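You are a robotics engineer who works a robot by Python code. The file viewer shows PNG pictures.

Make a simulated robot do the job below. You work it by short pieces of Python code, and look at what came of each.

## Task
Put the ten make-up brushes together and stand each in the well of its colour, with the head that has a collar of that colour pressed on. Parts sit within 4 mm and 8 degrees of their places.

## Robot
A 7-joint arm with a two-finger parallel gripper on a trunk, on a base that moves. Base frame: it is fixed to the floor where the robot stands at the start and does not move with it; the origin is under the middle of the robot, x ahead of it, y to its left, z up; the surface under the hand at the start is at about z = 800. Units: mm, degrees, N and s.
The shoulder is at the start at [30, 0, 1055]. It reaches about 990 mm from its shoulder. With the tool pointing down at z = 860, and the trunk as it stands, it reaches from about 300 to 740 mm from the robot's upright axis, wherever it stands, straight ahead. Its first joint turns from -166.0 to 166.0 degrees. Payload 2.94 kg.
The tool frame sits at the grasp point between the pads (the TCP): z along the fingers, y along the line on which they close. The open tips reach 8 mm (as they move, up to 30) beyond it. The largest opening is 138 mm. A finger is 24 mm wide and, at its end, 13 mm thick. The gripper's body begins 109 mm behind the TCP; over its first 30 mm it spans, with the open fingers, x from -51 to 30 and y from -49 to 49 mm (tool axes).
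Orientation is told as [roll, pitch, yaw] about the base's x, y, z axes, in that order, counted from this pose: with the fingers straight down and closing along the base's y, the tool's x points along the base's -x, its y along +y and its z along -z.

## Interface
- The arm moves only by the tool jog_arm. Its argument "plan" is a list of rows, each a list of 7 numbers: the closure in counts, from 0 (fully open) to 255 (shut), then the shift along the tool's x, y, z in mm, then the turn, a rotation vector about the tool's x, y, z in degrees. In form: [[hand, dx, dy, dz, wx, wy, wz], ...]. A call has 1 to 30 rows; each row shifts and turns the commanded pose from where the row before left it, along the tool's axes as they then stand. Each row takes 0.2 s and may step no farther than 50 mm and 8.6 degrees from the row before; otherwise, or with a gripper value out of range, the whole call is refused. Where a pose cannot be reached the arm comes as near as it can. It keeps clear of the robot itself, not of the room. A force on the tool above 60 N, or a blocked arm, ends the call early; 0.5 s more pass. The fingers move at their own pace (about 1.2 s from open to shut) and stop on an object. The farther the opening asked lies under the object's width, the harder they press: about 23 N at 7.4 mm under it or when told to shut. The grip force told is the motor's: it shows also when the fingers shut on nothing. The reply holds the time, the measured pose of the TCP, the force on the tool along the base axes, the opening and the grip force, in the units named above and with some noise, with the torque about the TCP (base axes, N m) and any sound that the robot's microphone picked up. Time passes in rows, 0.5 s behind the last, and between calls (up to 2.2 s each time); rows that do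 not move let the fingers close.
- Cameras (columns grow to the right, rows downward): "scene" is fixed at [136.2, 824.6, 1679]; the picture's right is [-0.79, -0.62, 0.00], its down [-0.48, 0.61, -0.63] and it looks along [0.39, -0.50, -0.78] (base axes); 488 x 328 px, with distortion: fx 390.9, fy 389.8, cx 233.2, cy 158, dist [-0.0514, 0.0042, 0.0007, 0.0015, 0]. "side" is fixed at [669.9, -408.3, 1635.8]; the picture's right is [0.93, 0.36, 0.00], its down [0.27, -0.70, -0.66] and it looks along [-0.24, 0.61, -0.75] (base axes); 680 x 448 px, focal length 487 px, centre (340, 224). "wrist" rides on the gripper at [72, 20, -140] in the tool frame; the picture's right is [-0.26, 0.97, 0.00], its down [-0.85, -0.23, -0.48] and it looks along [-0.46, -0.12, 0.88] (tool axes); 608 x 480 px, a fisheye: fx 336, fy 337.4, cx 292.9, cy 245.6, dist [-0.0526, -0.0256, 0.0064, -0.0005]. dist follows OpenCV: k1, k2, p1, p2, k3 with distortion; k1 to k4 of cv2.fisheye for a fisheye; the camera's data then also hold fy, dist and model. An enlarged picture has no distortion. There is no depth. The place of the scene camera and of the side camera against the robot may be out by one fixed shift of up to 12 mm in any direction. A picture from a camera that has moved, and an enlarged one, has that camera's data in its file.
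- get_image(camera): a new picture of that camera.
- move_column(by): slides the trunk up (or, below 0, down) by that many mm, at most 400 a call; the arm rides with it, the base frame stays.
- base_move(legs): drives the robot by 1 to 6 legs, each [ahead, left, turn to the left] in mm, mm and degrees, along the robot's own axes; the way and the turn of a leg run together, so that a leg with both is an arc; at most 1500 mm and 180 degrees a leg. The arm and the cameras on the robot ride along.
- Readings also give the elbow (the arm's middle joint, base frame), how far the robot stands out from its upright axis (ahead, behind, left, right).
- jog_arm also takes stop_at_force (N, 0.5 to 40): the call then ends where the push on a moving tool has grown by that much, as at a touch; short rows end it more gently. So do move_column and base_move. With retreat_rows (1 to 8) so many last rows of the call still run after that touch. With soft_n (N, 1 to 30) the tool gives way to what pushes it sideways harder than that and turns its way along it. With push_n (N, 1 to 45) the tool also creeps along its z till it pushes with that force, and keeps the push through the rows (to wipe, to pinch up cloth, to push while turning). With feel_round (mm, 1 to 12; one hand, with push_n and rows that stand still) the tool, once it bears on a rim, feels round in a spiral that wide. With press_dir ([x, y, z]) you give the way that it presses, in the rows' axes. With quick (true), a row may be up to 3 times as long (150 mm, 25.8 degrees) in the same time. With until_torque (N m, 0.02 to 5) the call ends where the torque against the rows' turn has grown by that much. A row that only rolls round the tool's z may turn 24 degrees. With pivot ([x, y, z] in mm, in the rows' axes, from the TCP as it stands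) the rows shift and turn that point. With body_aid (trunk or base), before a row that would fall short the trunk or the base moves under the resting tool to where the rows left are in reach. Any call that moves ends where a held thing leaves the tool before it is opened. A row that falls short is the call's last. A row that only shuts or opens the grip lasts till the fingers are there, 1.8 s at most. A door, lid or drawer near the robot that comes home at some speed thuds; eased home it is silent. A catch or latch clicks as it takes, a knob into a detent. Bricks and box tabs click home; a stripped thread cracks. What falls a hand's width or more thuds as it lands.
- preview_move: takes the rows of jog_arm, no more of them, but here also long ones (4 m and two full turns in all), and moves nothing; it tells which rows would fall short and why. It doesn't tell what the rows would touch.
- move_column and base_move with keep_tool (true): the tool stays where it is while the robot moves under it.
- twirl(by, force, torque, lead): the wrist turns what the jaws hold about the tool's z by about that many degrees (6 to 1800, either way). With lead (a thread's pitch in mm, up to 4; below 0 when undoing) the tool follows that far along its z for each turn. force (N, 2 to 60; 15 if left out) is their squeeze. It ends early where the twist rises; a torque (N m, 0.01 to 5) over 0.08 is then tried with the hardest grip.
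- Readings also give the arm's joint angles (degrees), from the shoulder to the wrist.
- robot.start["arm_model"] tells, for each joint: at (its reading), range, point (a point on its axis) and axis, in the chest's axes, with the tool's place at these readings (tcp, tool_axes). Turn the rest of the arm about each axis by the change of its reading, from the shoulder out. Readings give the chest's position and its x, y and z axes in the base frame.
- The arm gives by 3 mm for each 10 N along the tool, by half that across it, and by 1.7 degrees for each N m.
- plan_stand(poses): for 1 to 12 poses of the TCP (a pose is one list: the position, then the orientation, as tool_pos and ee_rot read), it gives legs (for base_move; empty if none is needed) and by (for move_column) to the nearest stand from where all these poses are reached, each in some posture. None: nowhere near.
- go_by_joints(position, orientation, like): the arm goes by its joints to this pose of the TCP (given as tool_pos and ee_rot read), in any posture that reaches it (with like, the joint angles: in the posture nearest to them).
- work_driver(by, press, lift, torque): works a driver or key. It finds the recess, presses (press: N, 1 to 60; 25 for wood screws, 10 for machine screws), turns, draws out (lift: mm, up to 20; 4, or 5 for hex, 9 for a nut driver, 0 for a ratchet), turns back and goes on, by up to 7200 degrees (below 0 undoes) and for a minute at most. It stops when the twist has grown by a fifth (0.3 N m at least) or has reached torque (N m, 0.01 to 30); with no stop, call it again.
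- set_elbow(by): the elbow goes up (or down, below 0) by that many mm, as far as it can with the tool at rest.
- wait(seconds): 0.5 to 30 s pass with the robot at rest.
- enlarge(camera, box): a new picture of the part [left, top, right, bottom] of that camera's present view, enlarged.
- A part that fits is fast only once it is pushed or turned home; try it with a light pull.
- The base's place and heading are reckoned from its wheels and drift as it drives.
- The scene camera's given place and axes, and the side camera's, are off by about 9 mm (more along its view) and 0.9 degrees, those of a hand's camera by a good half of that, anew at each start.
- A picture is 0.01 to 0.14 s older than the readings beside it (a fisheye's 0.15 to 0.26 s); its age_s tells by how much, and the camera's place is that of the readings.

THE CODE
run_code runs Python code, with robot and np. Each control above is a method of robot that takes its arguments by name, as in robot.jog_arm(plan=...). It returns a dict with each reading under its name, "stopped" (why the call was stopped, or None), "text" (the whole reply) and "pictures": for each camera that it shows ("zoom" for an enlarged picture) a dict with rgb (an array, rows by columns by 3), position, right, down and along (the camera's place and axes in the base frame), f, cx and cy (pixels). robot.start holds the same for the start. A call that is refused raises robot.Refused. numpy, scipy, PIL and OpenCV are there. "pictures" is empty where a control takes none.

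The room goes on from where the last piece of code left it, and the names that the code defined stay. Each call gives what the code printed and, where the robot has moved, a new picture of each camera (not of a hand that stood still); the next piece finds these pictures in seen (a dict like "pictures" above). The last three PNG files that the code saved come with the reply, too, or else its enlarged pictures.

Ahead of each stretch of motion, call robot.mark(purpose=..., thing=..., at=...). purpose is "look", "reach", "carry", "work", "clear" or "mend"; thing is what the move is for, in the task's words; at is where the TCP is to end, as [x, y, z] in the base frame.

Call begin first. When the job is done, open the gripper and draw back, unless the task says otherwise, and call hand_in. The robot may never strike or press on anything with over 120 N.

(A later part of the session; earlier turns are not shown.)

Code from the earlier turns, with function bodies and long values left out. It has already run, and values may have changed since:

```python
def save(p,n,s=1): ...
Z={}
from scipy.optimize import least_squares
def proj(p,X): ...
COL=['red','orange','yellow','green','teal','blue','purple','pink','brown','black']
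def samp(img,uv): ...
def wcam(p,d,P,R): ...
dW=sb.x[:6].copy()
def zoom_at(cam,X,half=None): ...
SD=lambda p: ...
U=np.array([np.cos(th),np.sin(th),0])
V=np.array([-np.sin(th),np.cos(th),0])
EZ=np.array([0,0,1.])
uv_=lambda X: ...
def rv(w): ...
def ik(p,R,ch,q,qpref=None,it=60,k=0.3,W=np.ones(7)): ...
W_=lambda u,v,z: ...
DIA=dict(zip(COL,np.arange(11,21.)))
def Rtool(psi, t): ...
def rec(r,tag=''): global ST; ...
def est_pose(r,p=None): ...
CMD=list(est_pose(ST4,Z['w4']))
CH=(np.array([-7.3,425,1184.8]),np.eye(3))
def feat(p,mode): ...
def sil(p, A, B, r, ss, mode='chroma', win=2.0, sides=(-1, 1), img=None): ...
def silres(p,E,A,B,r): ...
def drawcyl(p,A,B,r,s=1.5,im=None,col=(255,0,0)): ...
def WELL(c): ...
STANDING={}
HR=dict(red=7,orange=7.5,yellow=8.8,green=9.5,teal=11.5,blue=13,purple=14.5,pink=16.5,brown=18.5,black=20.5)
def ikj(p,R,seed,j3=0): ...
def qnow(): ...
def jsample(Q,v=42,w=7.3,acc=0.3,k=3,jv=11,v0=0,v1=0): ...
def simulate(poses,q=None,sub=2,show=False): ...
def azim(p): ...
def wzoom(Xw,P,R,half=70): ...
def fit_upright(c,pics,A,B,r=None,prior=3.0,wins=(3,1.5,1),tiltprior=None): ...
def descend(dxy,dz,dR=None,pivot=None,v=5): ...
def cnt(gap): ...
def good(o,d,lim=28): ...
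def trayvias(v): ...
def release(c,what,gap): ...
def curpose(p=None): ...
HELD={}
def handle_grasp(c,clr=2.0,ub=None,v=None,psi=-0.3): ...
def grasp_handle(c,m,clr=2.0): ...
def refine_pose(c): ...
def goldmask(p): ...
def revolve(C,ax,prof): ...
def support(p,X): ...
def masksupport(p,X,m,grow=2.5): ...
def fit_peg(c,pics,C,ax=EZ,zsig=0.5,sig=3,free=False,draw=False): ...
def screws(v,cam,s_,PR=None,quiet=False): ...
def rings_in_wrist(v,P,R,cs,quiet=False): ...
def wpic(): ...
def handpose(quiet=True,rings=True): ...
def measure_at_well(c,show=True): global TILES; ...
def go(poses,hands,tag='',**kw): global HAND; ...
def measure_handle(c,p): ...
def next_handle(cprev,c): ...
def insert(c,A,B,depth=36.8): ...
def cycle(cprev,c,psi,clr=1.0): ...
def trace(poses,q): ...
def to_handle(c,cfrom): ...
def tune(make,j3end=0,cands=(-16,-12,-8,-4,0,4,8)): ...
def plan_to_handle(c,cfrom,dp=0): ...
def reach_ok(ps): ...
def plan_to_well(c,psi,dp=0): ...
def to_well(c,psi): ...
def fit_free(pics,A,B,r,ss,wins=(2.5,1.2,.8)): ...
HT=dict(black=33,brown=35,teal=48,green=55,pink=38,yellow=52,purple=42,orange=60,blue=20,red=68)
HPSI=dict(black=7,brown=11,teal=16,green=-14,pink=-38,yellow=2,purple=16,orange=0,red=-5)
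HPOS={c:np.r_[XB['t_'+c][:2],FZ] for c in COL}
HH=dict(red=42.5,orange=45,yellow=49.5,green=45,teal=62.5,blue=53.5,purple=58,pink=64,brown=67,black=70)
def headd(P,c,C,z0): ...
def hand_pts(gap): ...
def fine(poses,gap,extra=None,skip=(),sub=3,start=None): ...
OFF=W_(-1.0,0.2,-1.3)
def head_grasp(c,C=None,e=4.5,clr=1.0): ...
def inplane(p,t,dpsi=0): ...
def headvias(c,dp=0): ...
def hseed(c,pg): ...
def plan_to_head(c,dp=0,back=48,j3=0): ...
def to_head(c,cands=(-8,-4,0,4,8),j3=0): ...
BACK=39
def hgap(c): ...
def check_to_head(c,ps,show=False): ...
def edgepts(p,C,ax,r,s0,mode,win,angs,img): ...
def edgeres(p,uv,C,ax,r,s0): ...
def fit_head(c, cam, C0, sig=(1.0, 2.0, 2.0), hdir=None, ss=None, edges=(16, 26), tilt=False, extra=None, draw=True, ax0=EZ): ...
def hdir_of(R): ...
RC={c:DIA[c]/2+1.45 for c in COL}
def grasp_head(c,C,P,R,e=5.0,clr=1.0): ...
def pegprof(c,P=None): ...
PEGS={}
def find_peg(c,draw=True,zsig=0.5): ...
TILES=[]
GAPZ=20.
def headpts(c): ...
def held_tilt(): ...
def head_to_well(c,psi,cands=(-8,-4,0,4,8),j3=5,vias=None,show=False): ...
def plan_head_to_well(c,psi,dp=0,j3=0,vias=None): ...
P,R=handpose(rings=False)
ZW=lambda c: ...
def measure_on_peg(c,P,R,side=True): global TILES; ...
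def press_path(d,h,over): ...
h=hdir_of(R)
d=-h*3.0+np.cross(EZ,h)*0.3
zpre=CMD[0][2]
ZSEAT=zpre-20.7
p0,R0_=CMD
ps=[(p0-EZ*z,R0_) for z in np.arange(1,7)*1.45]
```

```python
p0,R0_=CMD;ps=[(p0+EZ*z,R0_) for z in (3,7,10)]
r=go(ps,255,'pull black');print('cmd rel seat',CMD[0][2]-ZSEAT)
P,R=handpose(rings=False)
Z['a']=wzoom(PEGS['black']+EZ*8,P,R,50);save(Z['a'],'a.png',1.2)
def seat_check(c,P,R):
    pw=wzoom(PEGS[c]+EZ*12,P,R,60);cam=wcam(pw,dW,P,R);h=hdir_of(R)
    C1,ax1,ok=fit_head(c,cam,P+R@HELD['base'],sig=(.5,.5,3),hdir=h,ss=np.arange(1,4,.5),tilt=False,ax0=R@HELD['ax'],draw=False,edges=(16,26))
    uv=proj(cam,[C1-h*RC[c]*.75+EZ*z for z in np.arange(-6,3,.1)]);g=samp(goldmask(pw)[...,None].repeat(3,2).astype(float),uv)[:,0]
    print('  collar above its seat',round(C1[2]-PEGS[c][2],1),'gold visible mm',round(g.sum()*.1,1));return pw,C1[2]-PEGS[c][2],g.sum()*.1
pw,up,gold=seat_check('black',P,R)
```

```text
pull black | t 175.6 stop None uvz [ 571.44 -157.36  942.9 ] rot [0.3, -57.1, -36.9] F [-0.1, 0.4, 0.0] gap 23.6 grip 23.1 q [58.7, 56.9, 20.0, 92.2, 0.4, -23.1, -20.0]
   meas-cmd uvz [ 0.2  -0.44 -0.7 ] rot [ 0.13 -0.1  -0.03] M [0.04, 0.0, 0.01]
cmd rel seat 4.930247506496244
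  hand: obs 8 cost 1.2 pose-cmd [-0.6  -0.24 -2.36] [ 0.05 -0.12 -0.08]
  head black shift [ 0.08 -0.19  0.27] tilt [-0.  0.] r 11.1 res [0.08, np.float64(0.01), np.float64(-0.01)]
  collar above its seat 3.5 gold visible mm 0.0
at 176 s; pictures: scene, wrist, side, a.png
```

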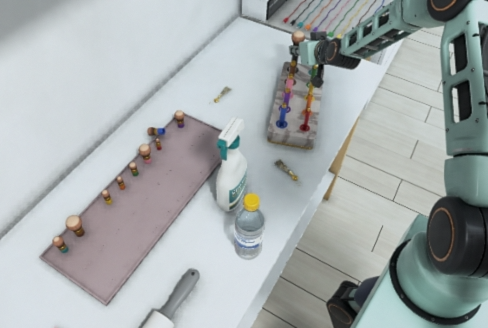

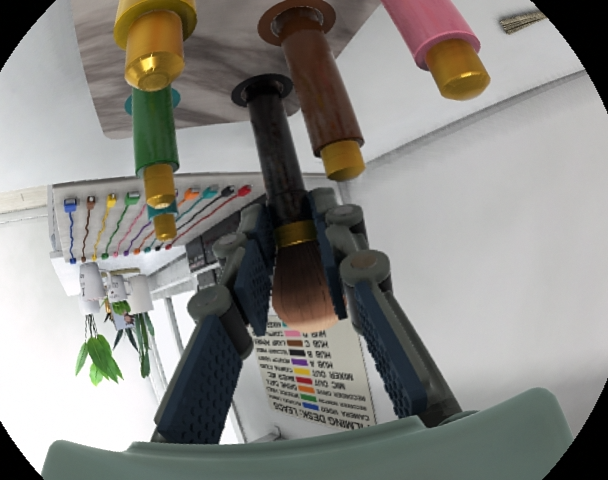

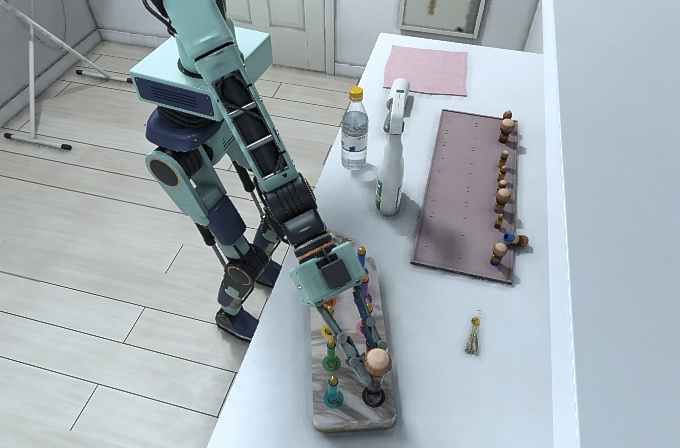

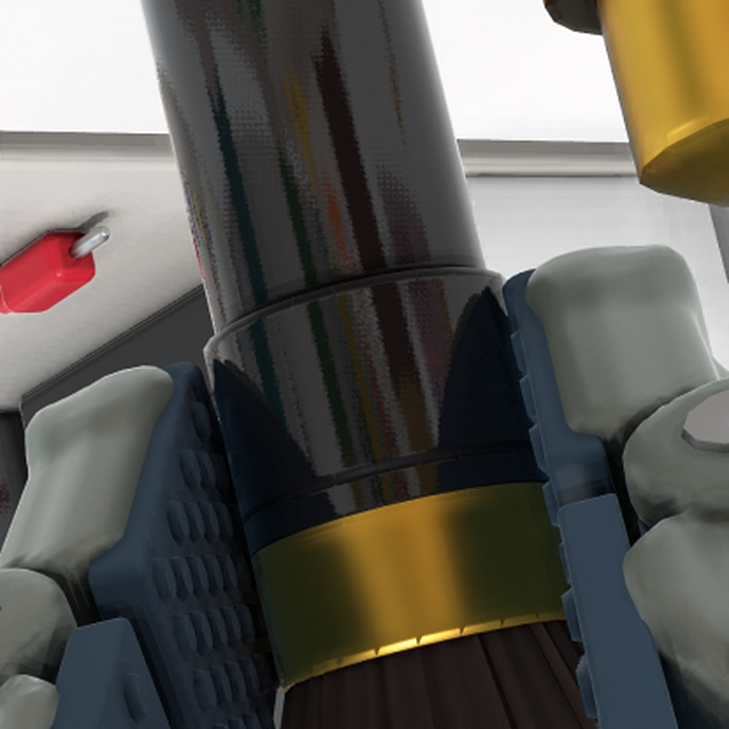

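```python
CMD[0]=CMD[0]+W_(-0.5,0.2,-1.1)
def set_down(c,up):
    robot.mark(purpose='clear',thing=c+' brush',at=(CMD[0]-EZ*up).round().tolist())
    p0,R0_=CMD;ps=[(p0-EZ*up*k,R0_) for k in(.55,1,1,1)]
    r=go(ps,[255,255,255,cnt(hgap(c))],'release '+c);STANDING[c]='done';assert r['finger_gap']>2*RC[c]+8
def plan_to_head(c,dp=0,back=48,j3=0):
    pg,Rg=head_grasp(c);pre=pg-OFF-BACK*Rg[:,2];qa=qnow();p0,R0_=CMD;t0=np.degrees(np.arcsin(-R0_[2,2]))
    qp=ikj(pre,Rg,hseed(c,pg),j3);h=hdir_of(Rg);z0=R0_[:,2]
    q1=ik(p0-z0*35,R0_,CH,qa)[0];q2=ik(p0-z0*75+EZ*8,R0_,CH,q1)[0]
    Q=[qa,q1,q2]+([inplane(p0*[1,1,0]+EZ*1030+V*110,t0+4,dp/2)] if uv_(p0)[1]<-70 else [])
    Q+=headvias(c,dp)+[ikj(pre+EZ*90-h*12,Rtool(HPSI[c],min(75,HT[c]+17)),qp,j3),ikj(pre+EZ*22-h*16,Rtool(HPSI[c],HT[c]+3),qp,j3),qp]
    return jsample(Q,v=47,w=8,jv=13)
def look_head(c):
    P,R=handpose(rings=False);pw=wzoom(HPOS[c]+EZ*20,P,R,70)
    C,ax,ok=fit_head(c,wcam(pw,dW,P,R),HPOS[c],hdir=hdir_of(R),sig=(1.3,2,2));return C,P,R,ok
set_down('black',3.2)
to_head('brown',cands=(-12,-8,-4,0,4,8))
C,P,R,ok=look_head('brown')
```

```text
release black | t 176.6 stop None uvz [ 571.69 -157.8   940.1 ] rot [0.2, -57.3, -36.8] F [-0.9, -0.1, 1.0] gap 34.9 grip 0.1 q [58.7, 57.3, 19.9, 92.0, 0.2, -23.3, -20.0]
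   meas-cmd uvz [ 0.95 -1.07  0.8 ] rot [-0.04 -0.2  -0.01] M [-0.01, -0.06, -0.01]
  tuned -4 rows 26
  sim {'spray': 62, 'water': 76, 'wall': 116, 'shelf': 49} err 0.0 end [-28.  60.  -0. 104.  20. -39.  -7.] j3 -20.0 21.0
  fine {'w_black': 4.2, 'w_brown': 13.5, 'w_teal': 16.8}
  fine {'h_brown': 9.2}
  fine {'table': 5.6, 'tray': 1.0, 'h_brown': 4.2, 'h_teal': 14.4}
  sim {'spray': 131, 'water': 82, 'wall': 140, 'shelf': 226} err 0.0 end [-27.  65.  -1.  95.  20. -36.  -8.] j3 -1.0 -1.0
pre head brown | t 182.3 stop None uvz [730.24 600.53 855.1 ] rot [0.0, -55.1, 12.0] F [0.2, 0.2, 0.8] gap 34.9 grip 0.0 q [-29.2, 59.6, -1.9, 103.5, 19.9, -38.5, -5.0]
   meas-cmd uvz [ 2.23  0.61 -0.19] rot [ 0.01 -0.1  -0.09] M [0.0, 0.02, 0.0]
  hand: obs 8 cost 3.0 pose-cmd [ 2.45  0.49 -0.59] [ 0.06 -0.11 -0.38]
  head brown shift [0.53 0.63 1.47] tilt [0. 0.] r 10.93 res [0.03, np.float64(0.06), np.float64(-0.02)]
at 182 s; pictures: scene, wrist, side, b.png
```

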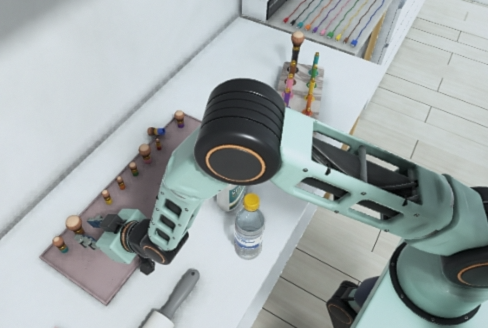

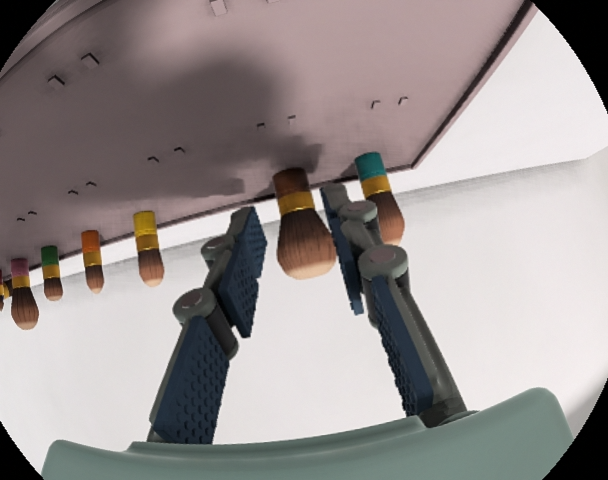

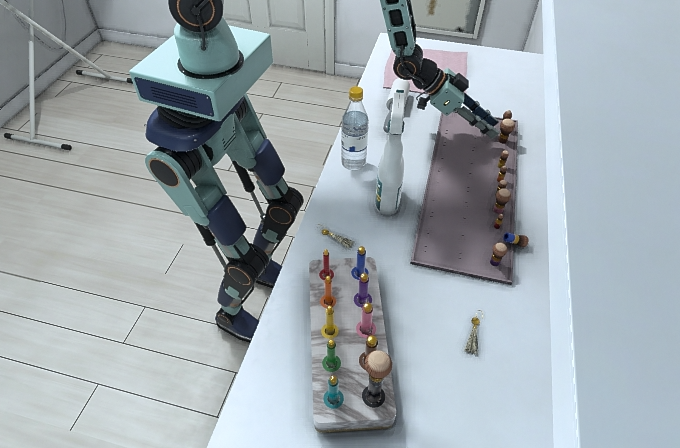

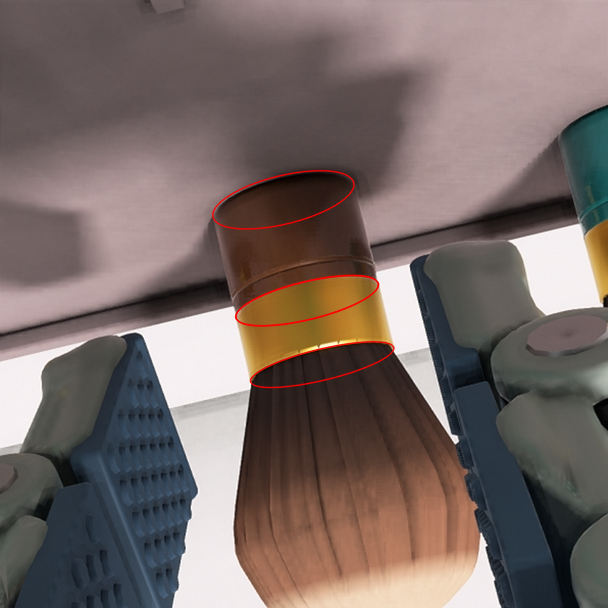

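```python
def fetch_head(c,C,P,R,psi=None,cands=(-8,-4,0,4,8,12),bias=1.5,e=5.5,**kw):
    h=hdir_of(R);r=grasp_head(c,C+h*bias-EZ*.25*bias,P,R,e=e,clr=1.0)
    assert r['stopped'] is None and abs(r['finger_gap']-2*RC[c]-.7)<1.6,'grip'
    head_to_well(c,azim(WELL(c))+4 if psi is None else psi,cands=cands,**kw)
    P,R=handpose(rings=False);return measure_on_peg(c,P,R)
C1,ax1=fetch_head('brown',C,P,R)
```

```text
grasp head brown | t 184.0 stop None uvz [760.65 601.99 834.3 ] rot [0.0, -55.1, 12.0] F [0.0, -0.5, 0.2] gap 22.9 grip 22.5 q [-28.6, 64.8, -2.4, 95.2, 20.0, -35.2, -5.8]
   meas-cmd uvz [ 1.47 -1.3   0.99] rot [ 0.04 -0.16 -0.28] M [0.06, -0.01, -0.02]
  tuned 8 rows 24
  sim {'spray': 75, 'water': 92, 'wall': 119, 'shelf': 49} err 0.0 end [ 63.  51.  27. 104.   7. -25. -29.] j3 -17.0 27.0
  fine {'table': 8.3, 'tray': 3.7, 'rim': 21.6, 'h_teal': 16.9, 'w_black': 21.6, 'w_brown': 8.2}
carry head brown | t 189.3 stop None uvz [ 554.92 -103.11  960.7 ] rot [0.1, -54.9, -35.1] F [-0.4, 0.7, -0.1] gap 22.4 grip 23.0 q [63.1, 50.8, 26.6, 103.8, 7.6, -25.3, -29.4]
   meas-cmd uvz [ 0.18 -1.79  0.35] rot [ 0.15  0.08 -0.36] M [0.01, -0.02, -0.04]
  hand: obs 8 cost 2.3 pose-cmd [-0.1  -1.05 -0.59] [ 0.06 -0.   -0.37]
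  peg in wrist view: across 0.73 height -0.58 r 9.83 res 0.01
  head brown shift [ 0.11 -0.36 -0.39] tilt [-0.09  0.29] r 10.9 res [0.2, np.float64(-0.0), np.float64(0.01), np.float64(-0.01)]
  side before [-1.78  0.36 -0.7  -0.18 -0.27 -0.5 ]
  head brown shift [ 0.43 -0.42 -0.68] tilt [1.03 0.7 ] r 10.91 res [0.23, np.float64(0.02), np.float64(-0.02), np.float64(-0.02)]
  side after [-0.07  0.62 -0.41  0.17  0.12 -0.06]
  collar-peg (along, across, up) [ 1.92 -1.57 20.47] model [ 1.49 -1.16 21.16] tilt [1.06 0.68]
at 189 s; pictures: scene, wrist, side, a.png
```

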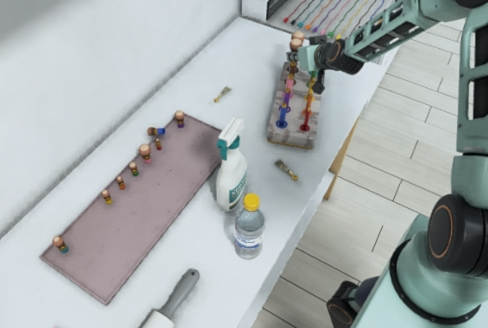

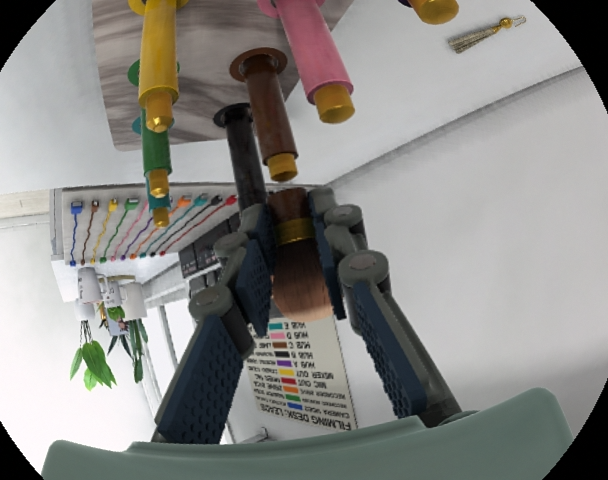

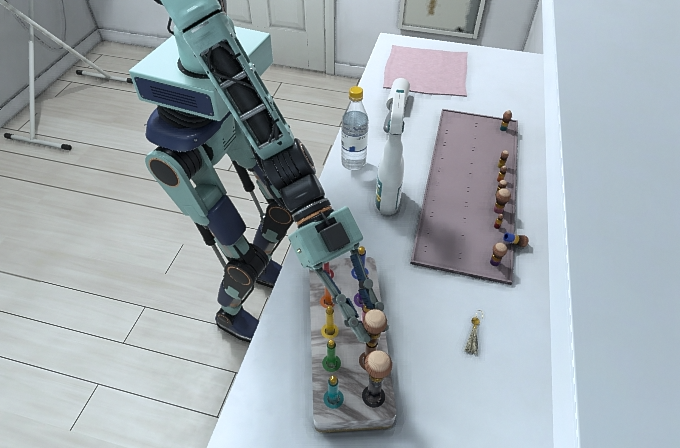

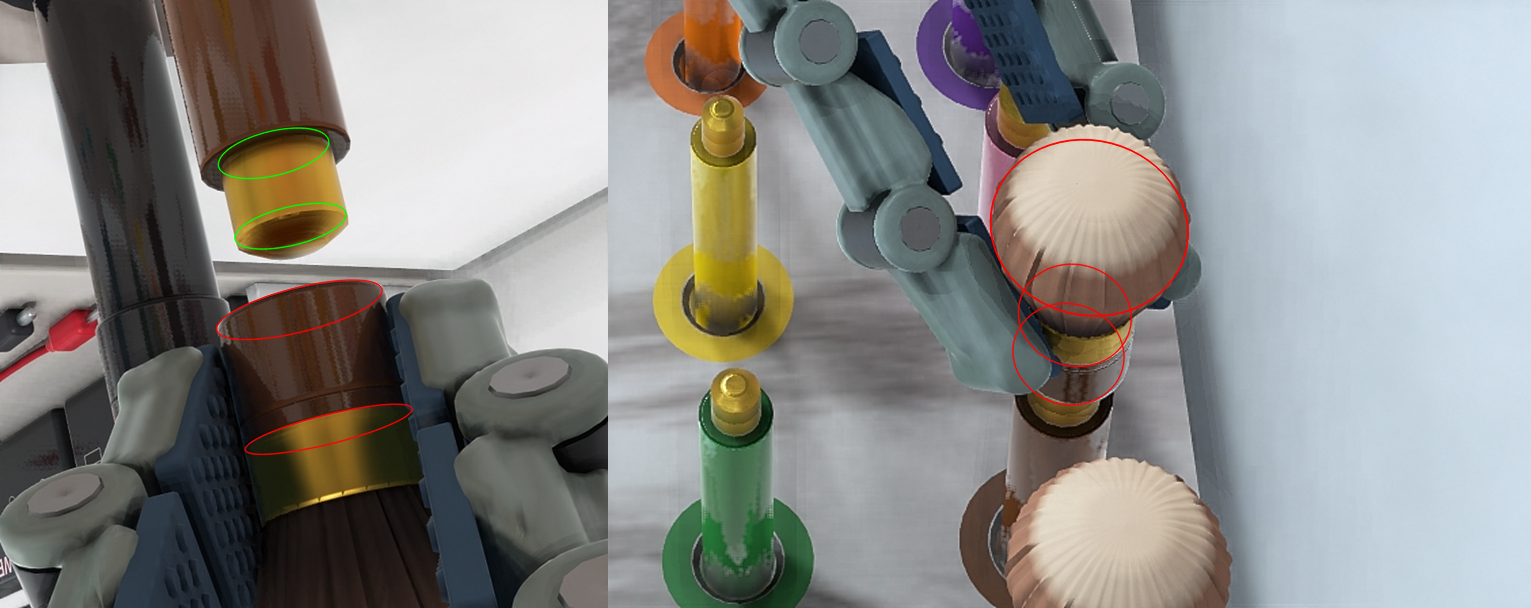

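```python
def press(c,along,across,up,over=6.0,fmax=35):
    global ZSEAT
    h=hdir_of(CMD[1]);d=-h*along-np.cross(EZ,h)*across;assert np.linalg.norm(d)<5 and 15<up<25
    ZSEAT=CMD[0][2]-up;ps=press_path(d,up,-5.5);dd=fine(press_path(d,up,1),2*RC[c]+.7,headpts(c),skip=(c,));assert min(dd.values())>3
    robot.mark(purpose='work',thing=c+' head',at=(ps[-1][0]-EZ*5.5).round().tolist())
    r=go(ps,255,'slide on '+c,stop_at_force=7)
    if r['stopped'] is not None: print('left to seat',CMD[0][2]-ZSEAT);return False
    p0,R0_=CMD;n=6;ps=[(p0-EZ*(5.5+over)*(i+1)/n,R0_) for i in range(n)]
    r=go(ps+[ps[-1]],255,'press home '+c,stop_at_force=fmax);snap='snap' in r['text']
    if r['stopped'] is not None or not snap: print('no snap or stopped',CMD[0][2]-ZSEAT);return False
    p0,R0_=CMD;r=go([(p0+EZ*(over+4)*k,R0_) for k in(.3,.7,1)],255,'pull '+c)
    P,R=handpose(rings=False);pw,u,gold=seat_check(c,P,R);save(pw,'c.png');global UP;UP=u
    return u>2 and (gold<0.6 or c=='yellow')
okp=press('brown',2.6,-1.4,20.5);print(okp)
```

```text
fine {'w_pink': 13.3, 'w_green': 20.5}
slide on brown | t 190.8 stop None uvz [554.67 -99.45 948.  ] rot [0.0, -55.4, -35.1] F [-0.1, -0.5, 3.6] gap 22.4 grip 23.1 q [63.2, 52.5, 26.6, 104.1, 6.5, -27.4, -29.0]
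   meas-cmd uvz [ 0.94 -0.9   2.65] rot [-0.23 -0.25 -0.45] M [-0.04, -0.12, 0.01]
press home brown | t 192.4 stop None uvz [554.59 -99.24 940.1 ] rot [-0.1, -55.9, -35.1] F [-0.6, 0.4, 9.5] gap 22.4 grip 22.4 q [63.1, 53.8, 26.5, 103.7, 5.7, -28.6, -28.9]
   meas-cmd uvz [ 0.86 -0.69  6.25] rot [-0.6  -0.59 -0.53] M [-0.13, -0.12, -0.02] heard: snap
pull brown | t 193.3 stop None uvz [555.06 -99.5  943.5 ] rot [0.1, -54.8, -35.2] F [-0.7, -0.6, -0.5] gap 22.4 grip 23.0 q [62.9, 52.7, 26.2, 103.8, 6.4, -27.0, -28.8]
   meas-cmd uvz [ 1.34 -0.95 -0.35] rot [ 0.22  0.15 -0.46] M [-0.02, -0.02, -0.03]
  hand: obs 8 cost 2.6 pose-cmd [-0.34 -1.35 -0.74] [ 0.2   0.09 -0.37]
  head brown shift [ 0.   -0.37 -0.48] tilt [0. 0.] r 10.9 res [0.06, np.float64(0.01), np.float64(-0.01)]
  collar above its seat 3.5 gold visible mm 0.0
True
at 193 s; pictures: scene, wrist, side, c.png
```

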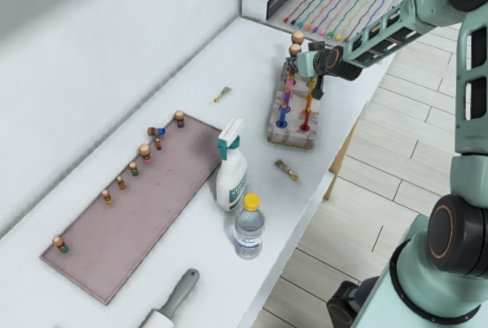

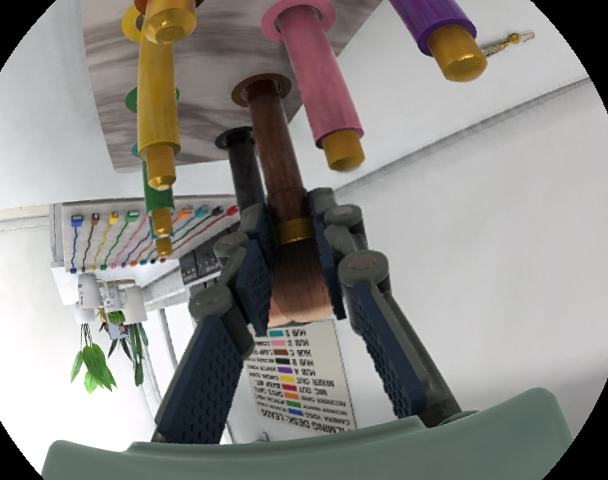

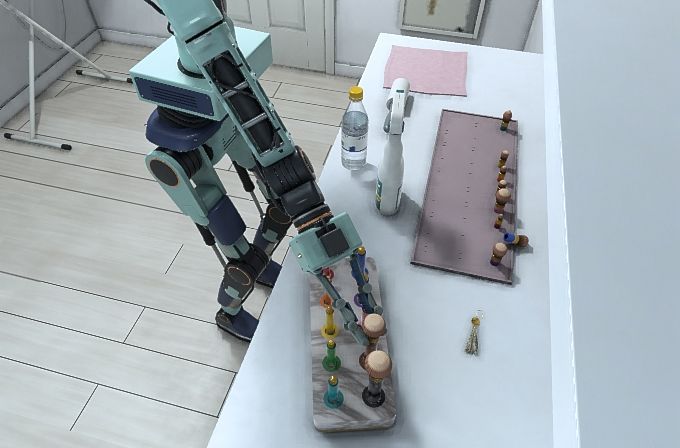

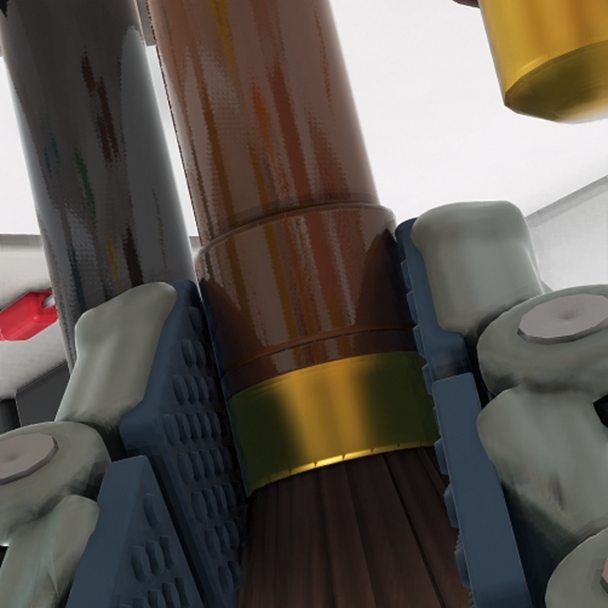

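```python
def fit_head(c,cam,C0,sig=(1.,2.,2.),hdir=None,ss=None,edges=(16,26),tilt=False,extra=None,draw=True,ax0=EZ):
    hdir=U if hdir is None else hdir;Bm=np.array([hdir,np.cross(EZ,hdir),EZ]);r0=RC[c];img=feat(cam,'lum')
    ss=np.arange(2,25 if c!='red' else 20,1.) if ss is None else ss
    x=np.r_[C0,0,0,r0];x0=x.copy()
    AXf=lambda y:(lambda a:a/np.linalg.norm(a))(ax0+Bm[0]*y[3]/57.3+Bm[1]*y[4]/57.3)
    eds=[(s,(-35,-20,-7,7,20,35)) for s in edges if not(c=='red' and s==26) and not(c=='yellow' and s==16)]
    for win in(3,1.5,0.8):
        ax=AXf(x);E=sil(cam,x[:3],x[:3]+ax*26,x[5],ss,win=win,img=img);EP=[edgepts(cam,x[:3],ax,x[5],s,'lum',min(win,1.6) if win<3 else 2.5,an,img) for s,an in eds]
        def f(y):
            a=AXf(y);o=[silres(cam,E,y[:3],y[:3]+a*26,y[5])]+[edgeres(cam,e,y[:3],a,y[5],s) for e,(s,_) in zip(EP,eds)]
            o+=[Bm@(y[:3]-C0)/np.array(sig)*0.2,y[3:5]*((0.5 if tilt is True else tilt) if tilt else 10),[(y[5]-r0)*1.5]]
            if extra is not None:o.append(extra(y[:3],a))
            return np.concatenate(o)
        x=least_squares(f,x,loss='soft_l1',f_scale=0.12 if extra is None else 0.3).x
    ax=AXf(x);rs=[round(float(np.median(abs(silres(cam,E,x[:3],x[:3]+ax*26,x[5])))),2)]+[float(np.median(edgeres(cam,e,x[:3],ax,x[5],s)).round(2)) for e,(s,_) in zip(EP,eds)]
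    print('  head',c,'shift',Bm@(x[:3]-C0),'tilt',x[3:5],'r',x[5].round(2),'res',rs)
    if draw: save(drawcyl(cam,x[:3]+ax*16,x[:3]+ax*26,x[5],1,drawcyl(cam,x[:3],x[:3]+ax*16,x[5],1)),'b.png')
    return x[:3],ax,rs[0]<0.2 and max(abs(a) for a in rs[1:])<0.5 and np.linalg.norm(x[:3]-C0)<5
set_down('brown',UP-0.3)
to_head('teal',cands=(-12,-8,-4,0,4,8))
C,P,R,ok=look_head('teal')
if ok: C1,ax1=fetch_head('teal',C,P,R,bias=2.0,cands=(-4,0,4,8,12,16))
```

```text
release brown | t 194.4 stop None uvz [554.04 -98.77 941.7 ] rot [0.1, -55.0, -35.1] F [-0.6, 0.2, 0.1] gap 33.5 grip 0.7 q [62.9, 53.2, 26.2, 103.7, 6.2, -27.4, -28.8]
   meas-cmd uvz [ 0.32 -0.22  1.06] rot [ 0.08  0.01 -0.36] M [-0.02, 0.04, 0.04]
  tuned 4 rows 25
  sim {'spray': 69, 'water': 144, 'wall': 118, 'shelf': 48} err 0.0 end [-25.  57.   3.  94.  26. -14. -23.] j3 -21.0 29.0
  fine {'w_brown': 2.3, 'w_pink': 15.8, 'w_green': 18.2}
  fine {'h_teal': 8.2}
  fine {'table': 5.6, 'tray': 1.0, 'rim': 16.3, 'h_teal': 4.5}
  sim {'spray': 154, 'water': 144, 'wall': 134, 'shelf': 182} err 0.0 end [-26.  63.   2.  86.  27. -12. -23.] j3 2.0 2.0
Traceback (most recent call last):
  File "code80", line 21, in <module>
    to_head('teal',cands=(-12,-8,-4,0,4,8))
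    ~~~~~~~^^^^^^^^^^^^^^^^^^^^^^^^^^^^^^^^
  File "code66", line 13, in to_head
    ps=tune(lambda dp:plan_to_head(c,dp,j3=j3),j3end=j3,cands=cands);assert check_to_head(c,ps),'path'
                                                                            ~~~~~~~~~~~~~^^^^^^
AssertionError: path
at 194 s; pictures: scene, wrist, side
```

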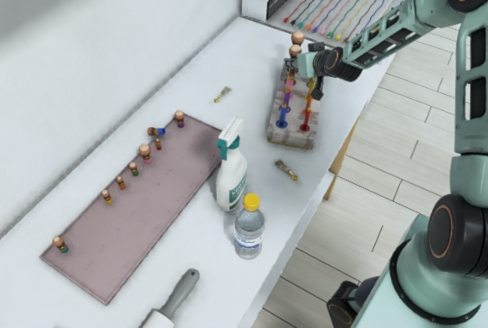

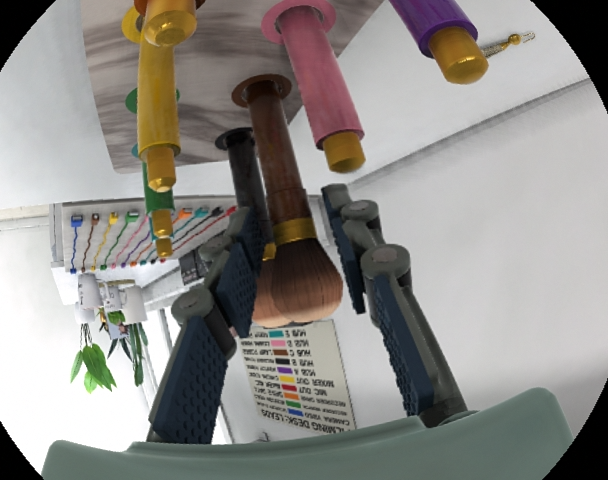

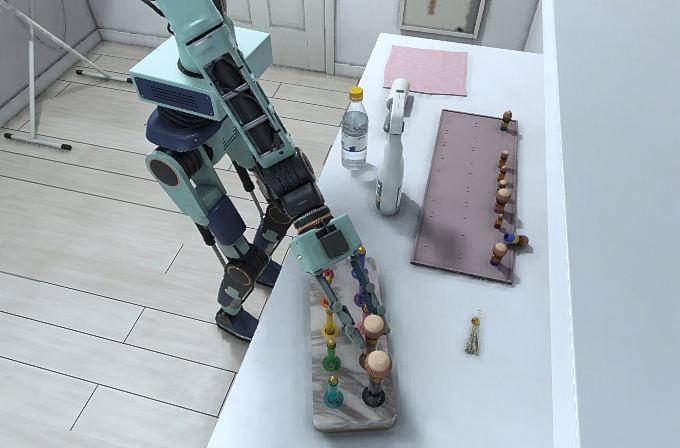

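```python
def plan_to_head(c,dp=0,back=48,j3=0):
    pg,Rg=head_grasp(c);pre=pg-OFF-BACK*Rg[:,2];qa=qnow();p0,R0_=CMD;t0=np.degrees(np.arcsin(-R0_[2,2]))
    qp=ikj(pre,Rg,hseed(c,pg),j3);h=hdir_of(Rg);z0=R0_[:,2]
    q1=ik(p0-z0*30,R0_,CH,qa)[0];q2=ik(p0-z0*80,R0_,CH,q1)[0]
    Q=[qa,q1,q2]+([inplane(p0*[1,1,0]+EZ*1030+V*120,t0+4,dp/2)] if uv_(p0)[1]<-70 else [])
    Q+=headvias(c,dp)+[ikj(pre+EZ*90-h*12,Rtool(HPSI[c],min(75,HT[c]+17)),qp,j3),ikj(pre+EZ*22-h*16,Rtool(HPSI[c],HT[c]+3),qp,j3),qp]
    return jsample(Q,v=47,w=8,jv=13)
def check_to_head(c,ps,show=False):
    o=simulate(ps,show=show);d1=fine(ps[:7],ST['finger_gap']);d2=fine(ps[7:],hgap(c),start=ps[6])
    pg,Rg=head_grasp(c);d3=fine([(pg-OFF,Rg)],hgap(c),start=ps[-1],sub=8);o2=simulate([(pg-OFF,Rg)],q=o[2][-1])
    return o[0]>28 and o2[0]>28 and o[1]<0.5 and abs(o[2][:,2]).max()<36 and len(ps)<=30 and min(d1.values())>2.5 and min(d2.values())>4.5 and min(v for k,v in d3.items() if k!='tray')>2.5 and reach_ok(ps)
def head_to_well(c,psi,cands=(-8,-4,0,4,8),j3=5,vias=None,show=False):
    ps=tune(lambda dp:plan_head_to_well(c,psi,dp,j3,vias),j3end=j3,cands=cands);o=simulate(ps,show=show);d=fine(ps,2*RC[c]+.8,headpts(c))
    assert o[0]>28 and o[1]<.5 and abs(o[2][:,2]).max()<36 and len(ps)<=30 and min(v for k,v in d.items() if k not in('tray','table','rim'))>4.5 and reach_ok(ps),'path'
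    robot.mark(purpose='carry',thing=c+' head',at=(ps[-1][0]-EZ*GAPZ).round().tolist())
    return go(ps,255,'carry head '+c)
to_head('teal',cands=(-12,-8,-4,0,4,8))
C,P,R,ok=look_head('teal')
if ok: C1,ax1=fetch_head('teal',C,P,R,bias=2.0,psi=azim(WELL('teal'))-2,cands=(-4,0,4,8,12,16))
```

```text
tuned 4 rows 25
  sim {'spray': 69, 'water': 144, 'wall': 118, 'shelf': 48} err 0.0 end [-25.  57.   3.  94.  26. -14. -23.] j3 -21.0 29.0
  fine {'w_brown': 2.2, 'w_pink': 15.7, 'w_green': 18.1}
  fine {'h_teal': 8.2}
  fine {'table': 5.6, 'tray': 1.0, 'rim': 16.3, 'h_teal': 4.5}
  sim {'spray': 154, 'water': 144, 'wall': 134, 'shelf': 182} err 0.0 end [-26.  63.   2.  86.  27. -12. -23.] j3 2.0 2.0
Traceback (most recent call last):
  File "code81", line 18, in <module>
    to_head('teal',cands=(-12,-8,-4,0,4,8))
    ~~~~~~~^^^^^^^^^^^^^^^^^^^^^^^^^^^^^^^^
  File "code66", line 13, in to_head
    ps=tune(lambda dp:plan_to_head(c,dp,j3=j3),j3end=j3,cands=cands);assert check_to_head(c,ps),'path'
                                                                            ~~~~~~~~~~~~~^^^^^^
AssertionError: path
at 194 s; pictures: none, as the robot has not moved
```

```python
def check_to_head(c,ps,show=False):
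    d0=min(fine([tuple(CMD)],ST['finger_gap']).values())
    o=simulate(ps,show=show);d1=fine(ps[:7],ST['finger_gap']);d2=fine(ps[7:],hgap(c),start=ps[6])
    pg,Rg=head_grasp(c);d3=fine([(pg-OFF,Rg)],hgap(c),start=ps[-1],sub=8);o2=simulate([(pg-OFF,Rg)],q=o[2][-1])
    return o[0]>28 and o2[0]>28 and o[1]<0.5 and abs(o[2][:,2]).max()<36 and len(ps)<=30 and min(d1.values())>min(2.5,d0-0.6) and min(d2.values())>4.5 and min(v for k,v in d3.items() if k!='tray')>2.5 and reach_ok(ps)
to_head('teal',cands=(-12,-8,-4,0,4,8))
C,P,R,ok=look_head('teal')
if ok: C1,ax1=fetch_head('teal',C,P,R,bias=2.0,psi=azim(WELL('teal'))-2,cands=(-4,0,4,8,12,16))
```

```text
tuned 4 rows 25
  fine {'w_brown': 3.1, 'w_pink': 16.0, 'w_green': 16.6}
  sim {'spray': 69, 'water': 144, 'wall': 118, 'shelf': 48} err 0.0 end [-25.  57.   3.  94.  26. -14. -23.] j3 -21.0 29.0
  fine {'w_brown': 2.2, 'w_pink': 15.7, 'w_green': 18.1}
  fine {'h_teal': 8.2}
  fine {'table': 5.6, 'tray': 1.0, 'rim': 16.3, 'h_teal': 4.5}
  sim {'spray': 154, 'water': 144, 'wall': 134, 'shelf': 182} err 0.0 end [-26.  63.   2.  86.  27. -12. -23.] j3 2.0 2.0
Traceback (most recent call last):
  File "code82", line 7, in <module>
    to_head('teal',cands=(-12,-8,-4,0,4,8))
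    ~~~~~~~^^^^^^^^^^^^^^^^^^^^^^^^^^^^^^^^
  File "code66", line 13, in to_head
    ps=tune(lambda dp:plan_to_head(c,dp,j3=j3),j3end=j3,cands=cands);assert check_to_head(c,ps),'path'
                                                                            ~~~~~~~~~~~~~^^^^^^
AssertionError: path
at 194 s; pictures: none, as the robot has not moved
```

```python
def plan_to_head(c,dp=0,back=48,j3=0):
    pg,Rg=head_grasp(c);pre=pg-OFF-BACK*Rg[:,2];qa=qnow();p0,R0_=CMD;t0=np.degrees(np.arcsin(-R0_[2,2]))
    qp=ikj(pre,Rg,hseed(c,pg),j3);h=hdir_of(Rg);z0=R0_[:,2];h0=hdir_of(R0_)
    q1=ik(p0-h0*32+EZ*10,R0_,CH,qa)[0];q2=ik(p0-h0*66+EZ*42,R0_,CH,q1)[0]
    Q=[qa,q1,q2]+([inplane(p0*[1,1,0]+EZ*1030+V*120,t0+4,dp/2)] if uv_(p0)[1]<-70 else [])
    Q+=headvias(c,dp)+[ikj(pre+EZ*90-h*12,Rtool(HPSI[c],min(75,HT[c]+17)),qp,j3),ikj(pre+EZ*22-h*16,Rtool(HPSI[c],HT[c]+3),qp,j3),qp]
    return jsample(Q,v=47,w=8,jv=13)
to_head('teal',cands=(-12,-8,-4,0,4,8))
C,P,R,ok=look_head('teal')
if ok: C1,ax1=fetch_head('teal',C,P,R,bias=2.0,psi=azim(WELL('teal'))-2,cands=(-4,0,4,8,12,16))
```

```text
tuned 4 rows 25
  fine {'w_brown': 3.1, 'w_pink': 16.0, 'w_green': 16.6}
  sim {'spray': 69, 'water': 144, 'wall': 118, 'shelf': 48} err 0.0 end [-25.  57.   3.  94.  26. -14. -23.] j3 -21.0 29.0
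  fine {'w_brown': 3.0, 'w_pink': 9.7, 'w_green': 17.7}
  fine {'h_teal': 8.2}
  fine {'table': 5.6, 'tray': 1.0, 'rim': 16.3, 'h_teal': 4.5}
  sim {'spray': 154, 'water': 144, 'wall': 134, 'shelf': 182} err 0.0 end [-26.  63.   2.  86.  27. -12. -23.] j3 2.0 2.0
pre head teal | t 199.9 stop None uvz [743.32 646.57 865.9 ] rot [0.2, -42.0, 20.8] F [-0.8, -0.5, -0.1] gap 28.7 grip 0.0 q [-26.5, 56.8, 1.5, 93.2, 23.4, -12.9, -18.9]
   meas-cmd uvz [ 3.73 -0.96  0.85] rot [ 0.14  0.04 -0.16] M [0.01, 0.0, -0.01]
  hand: obs 8 cost 5.6 pose-cmd [ 4.05 -0.4  -0.64] [ 0.16  0.06 -0.48]
  head teal shift [ 0.06 -1.24  0.54] tilt [-0.  0.] r 8.98 res [0.06, 0.02, -0.02]
grasp head teal | t 201.7 stop None uvz [765.87 652.03 837.6 ] rot [0.2, -41.8, 20.8] F [1.0, 0.4, 0.3] gap 18.4 grip 23.2 q [-27.2, 62.9, 0.5, 85.5, 23.8, -11.1, -18.9]
   meas-cmd uvz [ 3.07 -1.86  2.15] rot [ 0.18  0.26 -0.4 ] M [0.0, -0.02, 0.0]
  tuned 16 rows 26
  sim {'spray': 68, 'water': 146, 'wall': 118, 'shelf': 46} err 0.0 end [ 44.  49.  -4.  87.  45.   3. -42.] j3 -13.0 11.0
  fine {'table': 7.3, 'tray': 2.7, 'rim': 20.5, 'w_black': 9.7, 'w_brown': 0.3, 'w_teal': 8.2}
Traceback (most recent call last):
  File "code83", line 11, in <module>
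    if ok: C1,ax1=fetch_head('teal',C,P,R,bias=2.0,psi=azim(WELL('teal'))-2,cands=(-4,0,4,8,12,16))
                  ~~~~~~~~~~^^^^^^^^^^^^^^^^^^^^^^^^^^^^^^^^^^^^^^^^^^^^^^^^^^^^^^^^^^^^^^^^^^^^^^^
  File "code78", line 5, in fetch_head
    head_to_well(c,azim(WELL(c))+4 if psi is None else psi,cands=cands,**kw)
    ~~~~~~~~~~~~^^^^^^^^^^^^^^^^^^^^^^^^^^^^^^^^^^^^^^^^^^^^^^^^^^^^^^^^^^^^
  File "code81", line 15, in head_to_well
    assert o[0]>28 and o[1]<.5 and abs(o[2][:,2]).max()<36 and len(ps)<=30 and min(v for k,v in d.items() if k not in('tray','table','rim'))>4.5 and reach_ok(ps),'path'
           ^^^^^^^^^^^^^^^^^^^^^^^^^^^^^^^^^^^^^^^^^^^^^^^^^^^^^^^^^^^^^^^^^^^^^^^^^^^^^^^^^^^^^^^^^^^^^^^^^^^^^^^^^^^^^^^^^^^^^^^^^^^^^^^^^^^^^^^^^^^^^^^^^^^^^^
AssertionError: path
at 202 s; pictures: scene, wrist, side, b.png
```

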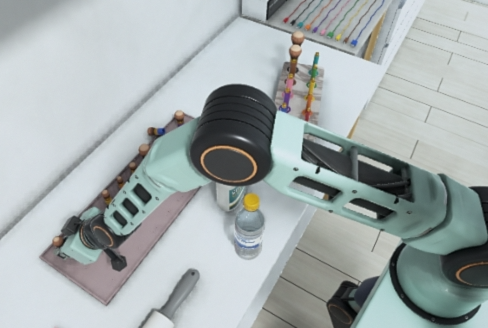

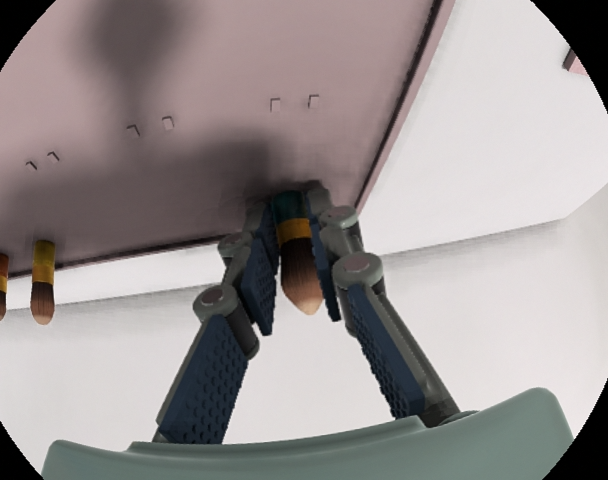

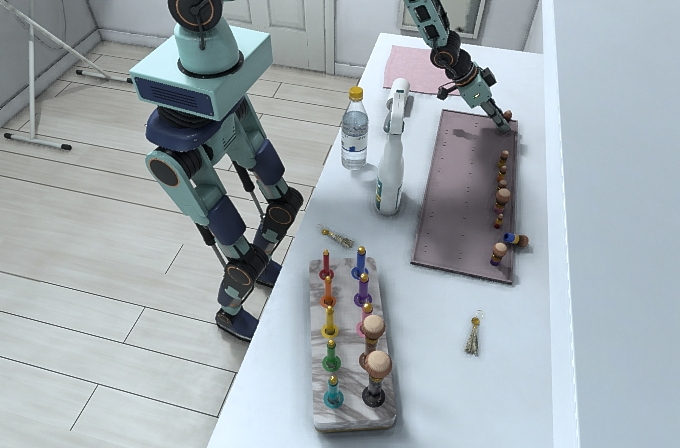

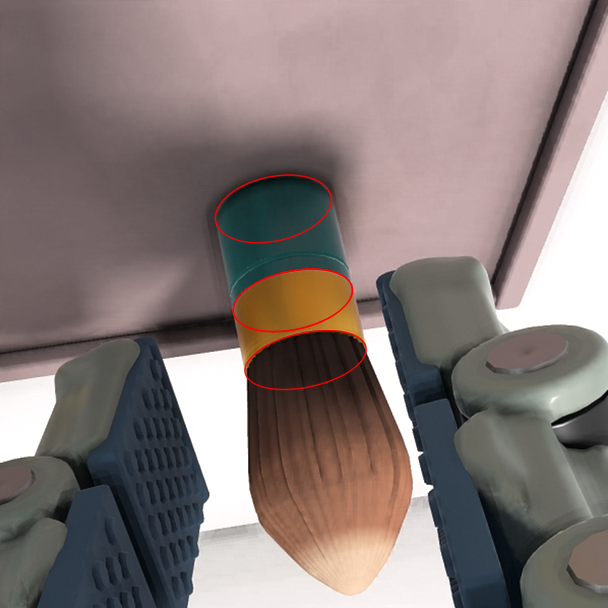

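```python
CMD[0]=CMD[0]+W_(3.2,-0.9,0.3);CMD[1]=rv(EZ*np.radians(-0.23))@CMD[1];OFF=W_(-0.5,0.2,-1.1)
def plan_head_to_well(c,psi,dp=0,j3=0,vias=None):
    t=held_tilt();Rw=Rtool(psi,t);pre=PEGS[c]+EZ*GAPZ-Rw@HELD['base']-OFF;qa=qnow();p0,R0_=CMD;Wf=WELL(c)
    psi0=np.degrees(np.arctan2(R0_[:,1]@-U,R0_[:,1]@V));h=np.cos(np.radians(psi0))*U+np.sin(np.radians(psi0))*V;t0=np.degrees(np.arctan2(-R0_[2,2],R0_[:,2]@h))
    qe=ik(pre,Rw,CH,inplane(pre,t))[0];nearrow=COL.index(c)<5
    Q=[qa,ikj(p0+EZ*60,R0_,qa,qa[2]),ik(p0+EZ*125,Rtool(psi0+dp/2,min(t0+16,max(t0,70))),CH,qa)[0]]+(headvias(c,dp)[::-1] if vias is None else vias)
    Q+=[inplane(Wf*[1,1,0]+EZ*(1070 if nearrow else 1035)+V*55-U*(25 if nearrow else 0),t+2,2),ik(pre+EZ*55,Rw,CH,qe)[0],qe]
    return jsample(Q,v=47,w=8,jv=13)
def headvias(c,dp=0):
    v=uv_(HPOS[c])[1];Q=[inplane(W_(675,70,1045),max(42,HT[c]-2),dp)]
    if v>330: Q+=[inplane(W_(785,255,1010),64,dp/2)]
    if v>480 or c=='pink': Q+=[inplane(W_(780,440,995),66,dp/2 if c!='pink' else -12)]
    return Q
head_to_well('teal',azim(WELL('teal'))-1,cands=(-4,0,4,8,12,16),j3=0)
P,R=handpose(rings=False);C1,ax1=measure_on_peg('teal',P,R)
```

```text
tuned 16 rows 27
  sim {'spray': 69, 'water': 147, 'wall': 118, 'shelf': 46} err 0.0 end [ 45.  49.  -3.  87.  47.   3. -47.] j3 -13.0 7.0
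  fine {'table': 7.6, 'tray': 3.0, 'rim': 18.4, 'w_black': 20.2, 'w_teal': 8.2}
carry head teal | t 207.6 stop None uvz [ 514.09 -182.57  962.9 ] rot [-0.2, -41.9, -46.1] F [-0.6, -0.5, -0.1] gap 18.4 grip 22.6 q [44.8, 49.4, -3.1, 86.7, 46.6, 2.9, -45.6]
   meas-cmd uvz [-0.79 -1.64 -0.39] rot [-0.02  0.17 -0.19] M [0.02, 0.02, -0.02]
  hand: obs 4 cost 0.9 pose-cmd [-1.33 -1.82 -1.53] [-0.01  0.2  -0.05]
  peg in wrist view: across 0.21 height -0.34 r 7.64 res 0.02
  head teal shift [-0.36 -0.6   0.19] tilt [0.04 0.2 ] r 8.95 res [0.1, 0.01, -0.04, 0.03]
  side before [-0.57 -0.09 -0.16 -0.24 -0.32 -0.55]
  head teal shift [-0.01 -0.64  0.01] tilt [0.18 0.45] r 8.97 res [0.11, -0.01, -0.05, 0.06]
  side after [-0.06  0.14  0.09  0.03 -0.03 -0.24]
  collar-peg (along, across, up) [ 1.06 -2.82 19.83] model [ 1.07 -2.18 19.82] tilt [0.29 0.7 ]
at 208 s; pictures: scene, wrist, side, a.png
```

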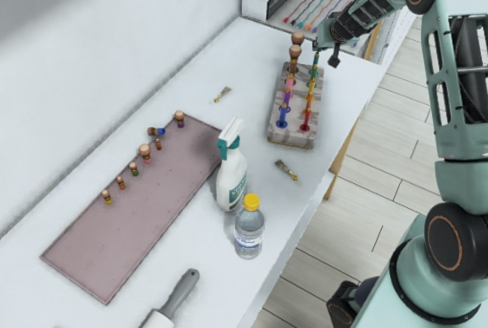

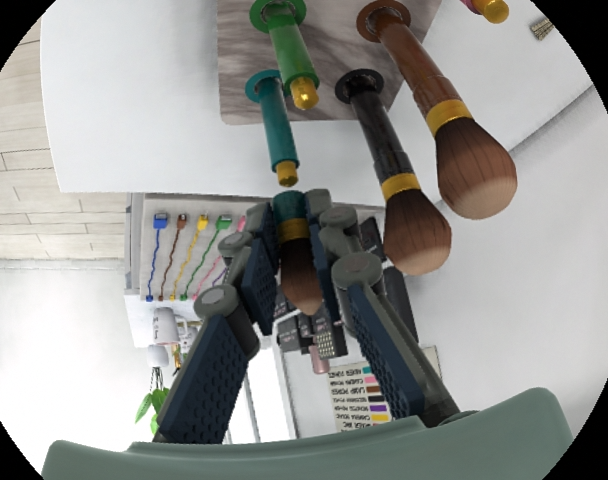

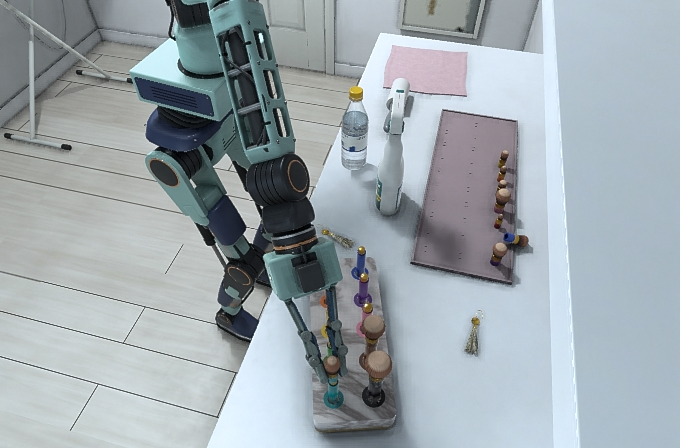

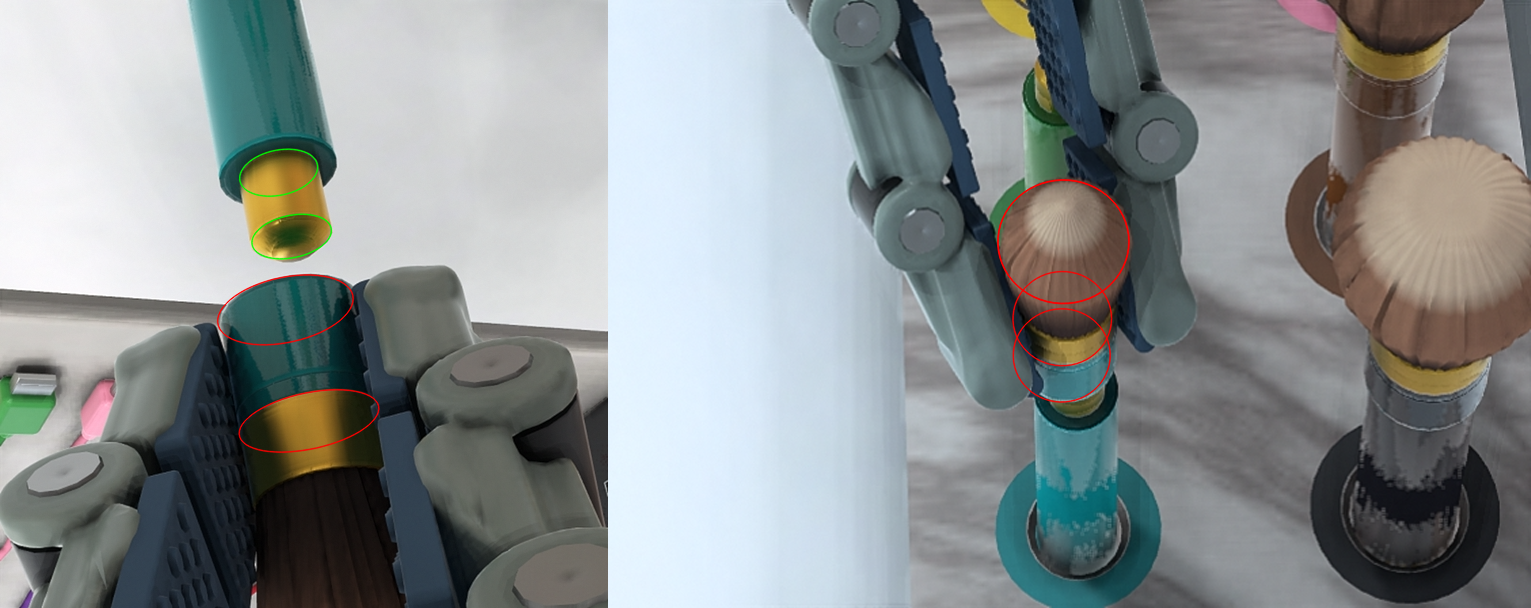

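```python
okp=press('teal',1.1,-2.55,19.8,over=6.5);print(okp)
```

```text
fine {}
slide on teal | t 209.0 stop None uvz [ 517.48 -180.48  950.6 ] rot [-0.1, -42.1, -46.0] F [-1.0, -0.2, 3.8] gap 18.4 grip 23.1 q [46.2, 50.8, -0.4, 86.7, 46.0, 0.7, -46.2]
   meas-cmd uvz [ 1.22 -1.96  1.61] rot [-0.13 -0.01 -0.02] M [-0.04, -0.02, -0.01]
press home teal | t 210.6 stop None uvz [ 518.1  -182.77  942.9 ] rot [-0.2, -42.4, -45.8] F [-0.3, -0.1, 10.7] gap 18.4 grip 23.1 q [47.7, 51.8, 1.7, 86.5, 45.2, -1.0, -46.7]
   meas-cmd uvz [ 1.84 -4.25  5.91] rot [-0.42 -0.13  0.11] M [-0.11, -0.03, 0.0] heard: snap
pull teal | t 211.8 stop None uvz [ 516.66 -179.77  945.7 ] rot [-0.1, -41.8, -46.1] F [0.1, -0.3, -0.8] gap 18.4 grip 23.2 q [46.2, 51.1, -0.4, 86.6, 45.7, 0.7, -45.9]
   meas-cmd uvz [ 0.4  -1.25 -1.79] rot [ 0.11  0.17 -0.12] M [0.06, -0.01, 0.0]
  hand: obs 4 cost 1.4 pose-cmd [ 0.06 -1.54 -2.39] [0.11 0.12 0.05]
  head teal shift [-0.12 -0.65  0.12] tilt [0. 0.] r 8.93 res [0.09, -0.05, 0.03]
  collar above its seat 3.0 gold visible mm 0.0
True
at 212 s; pictures: scene, wrist, side, c.png
```

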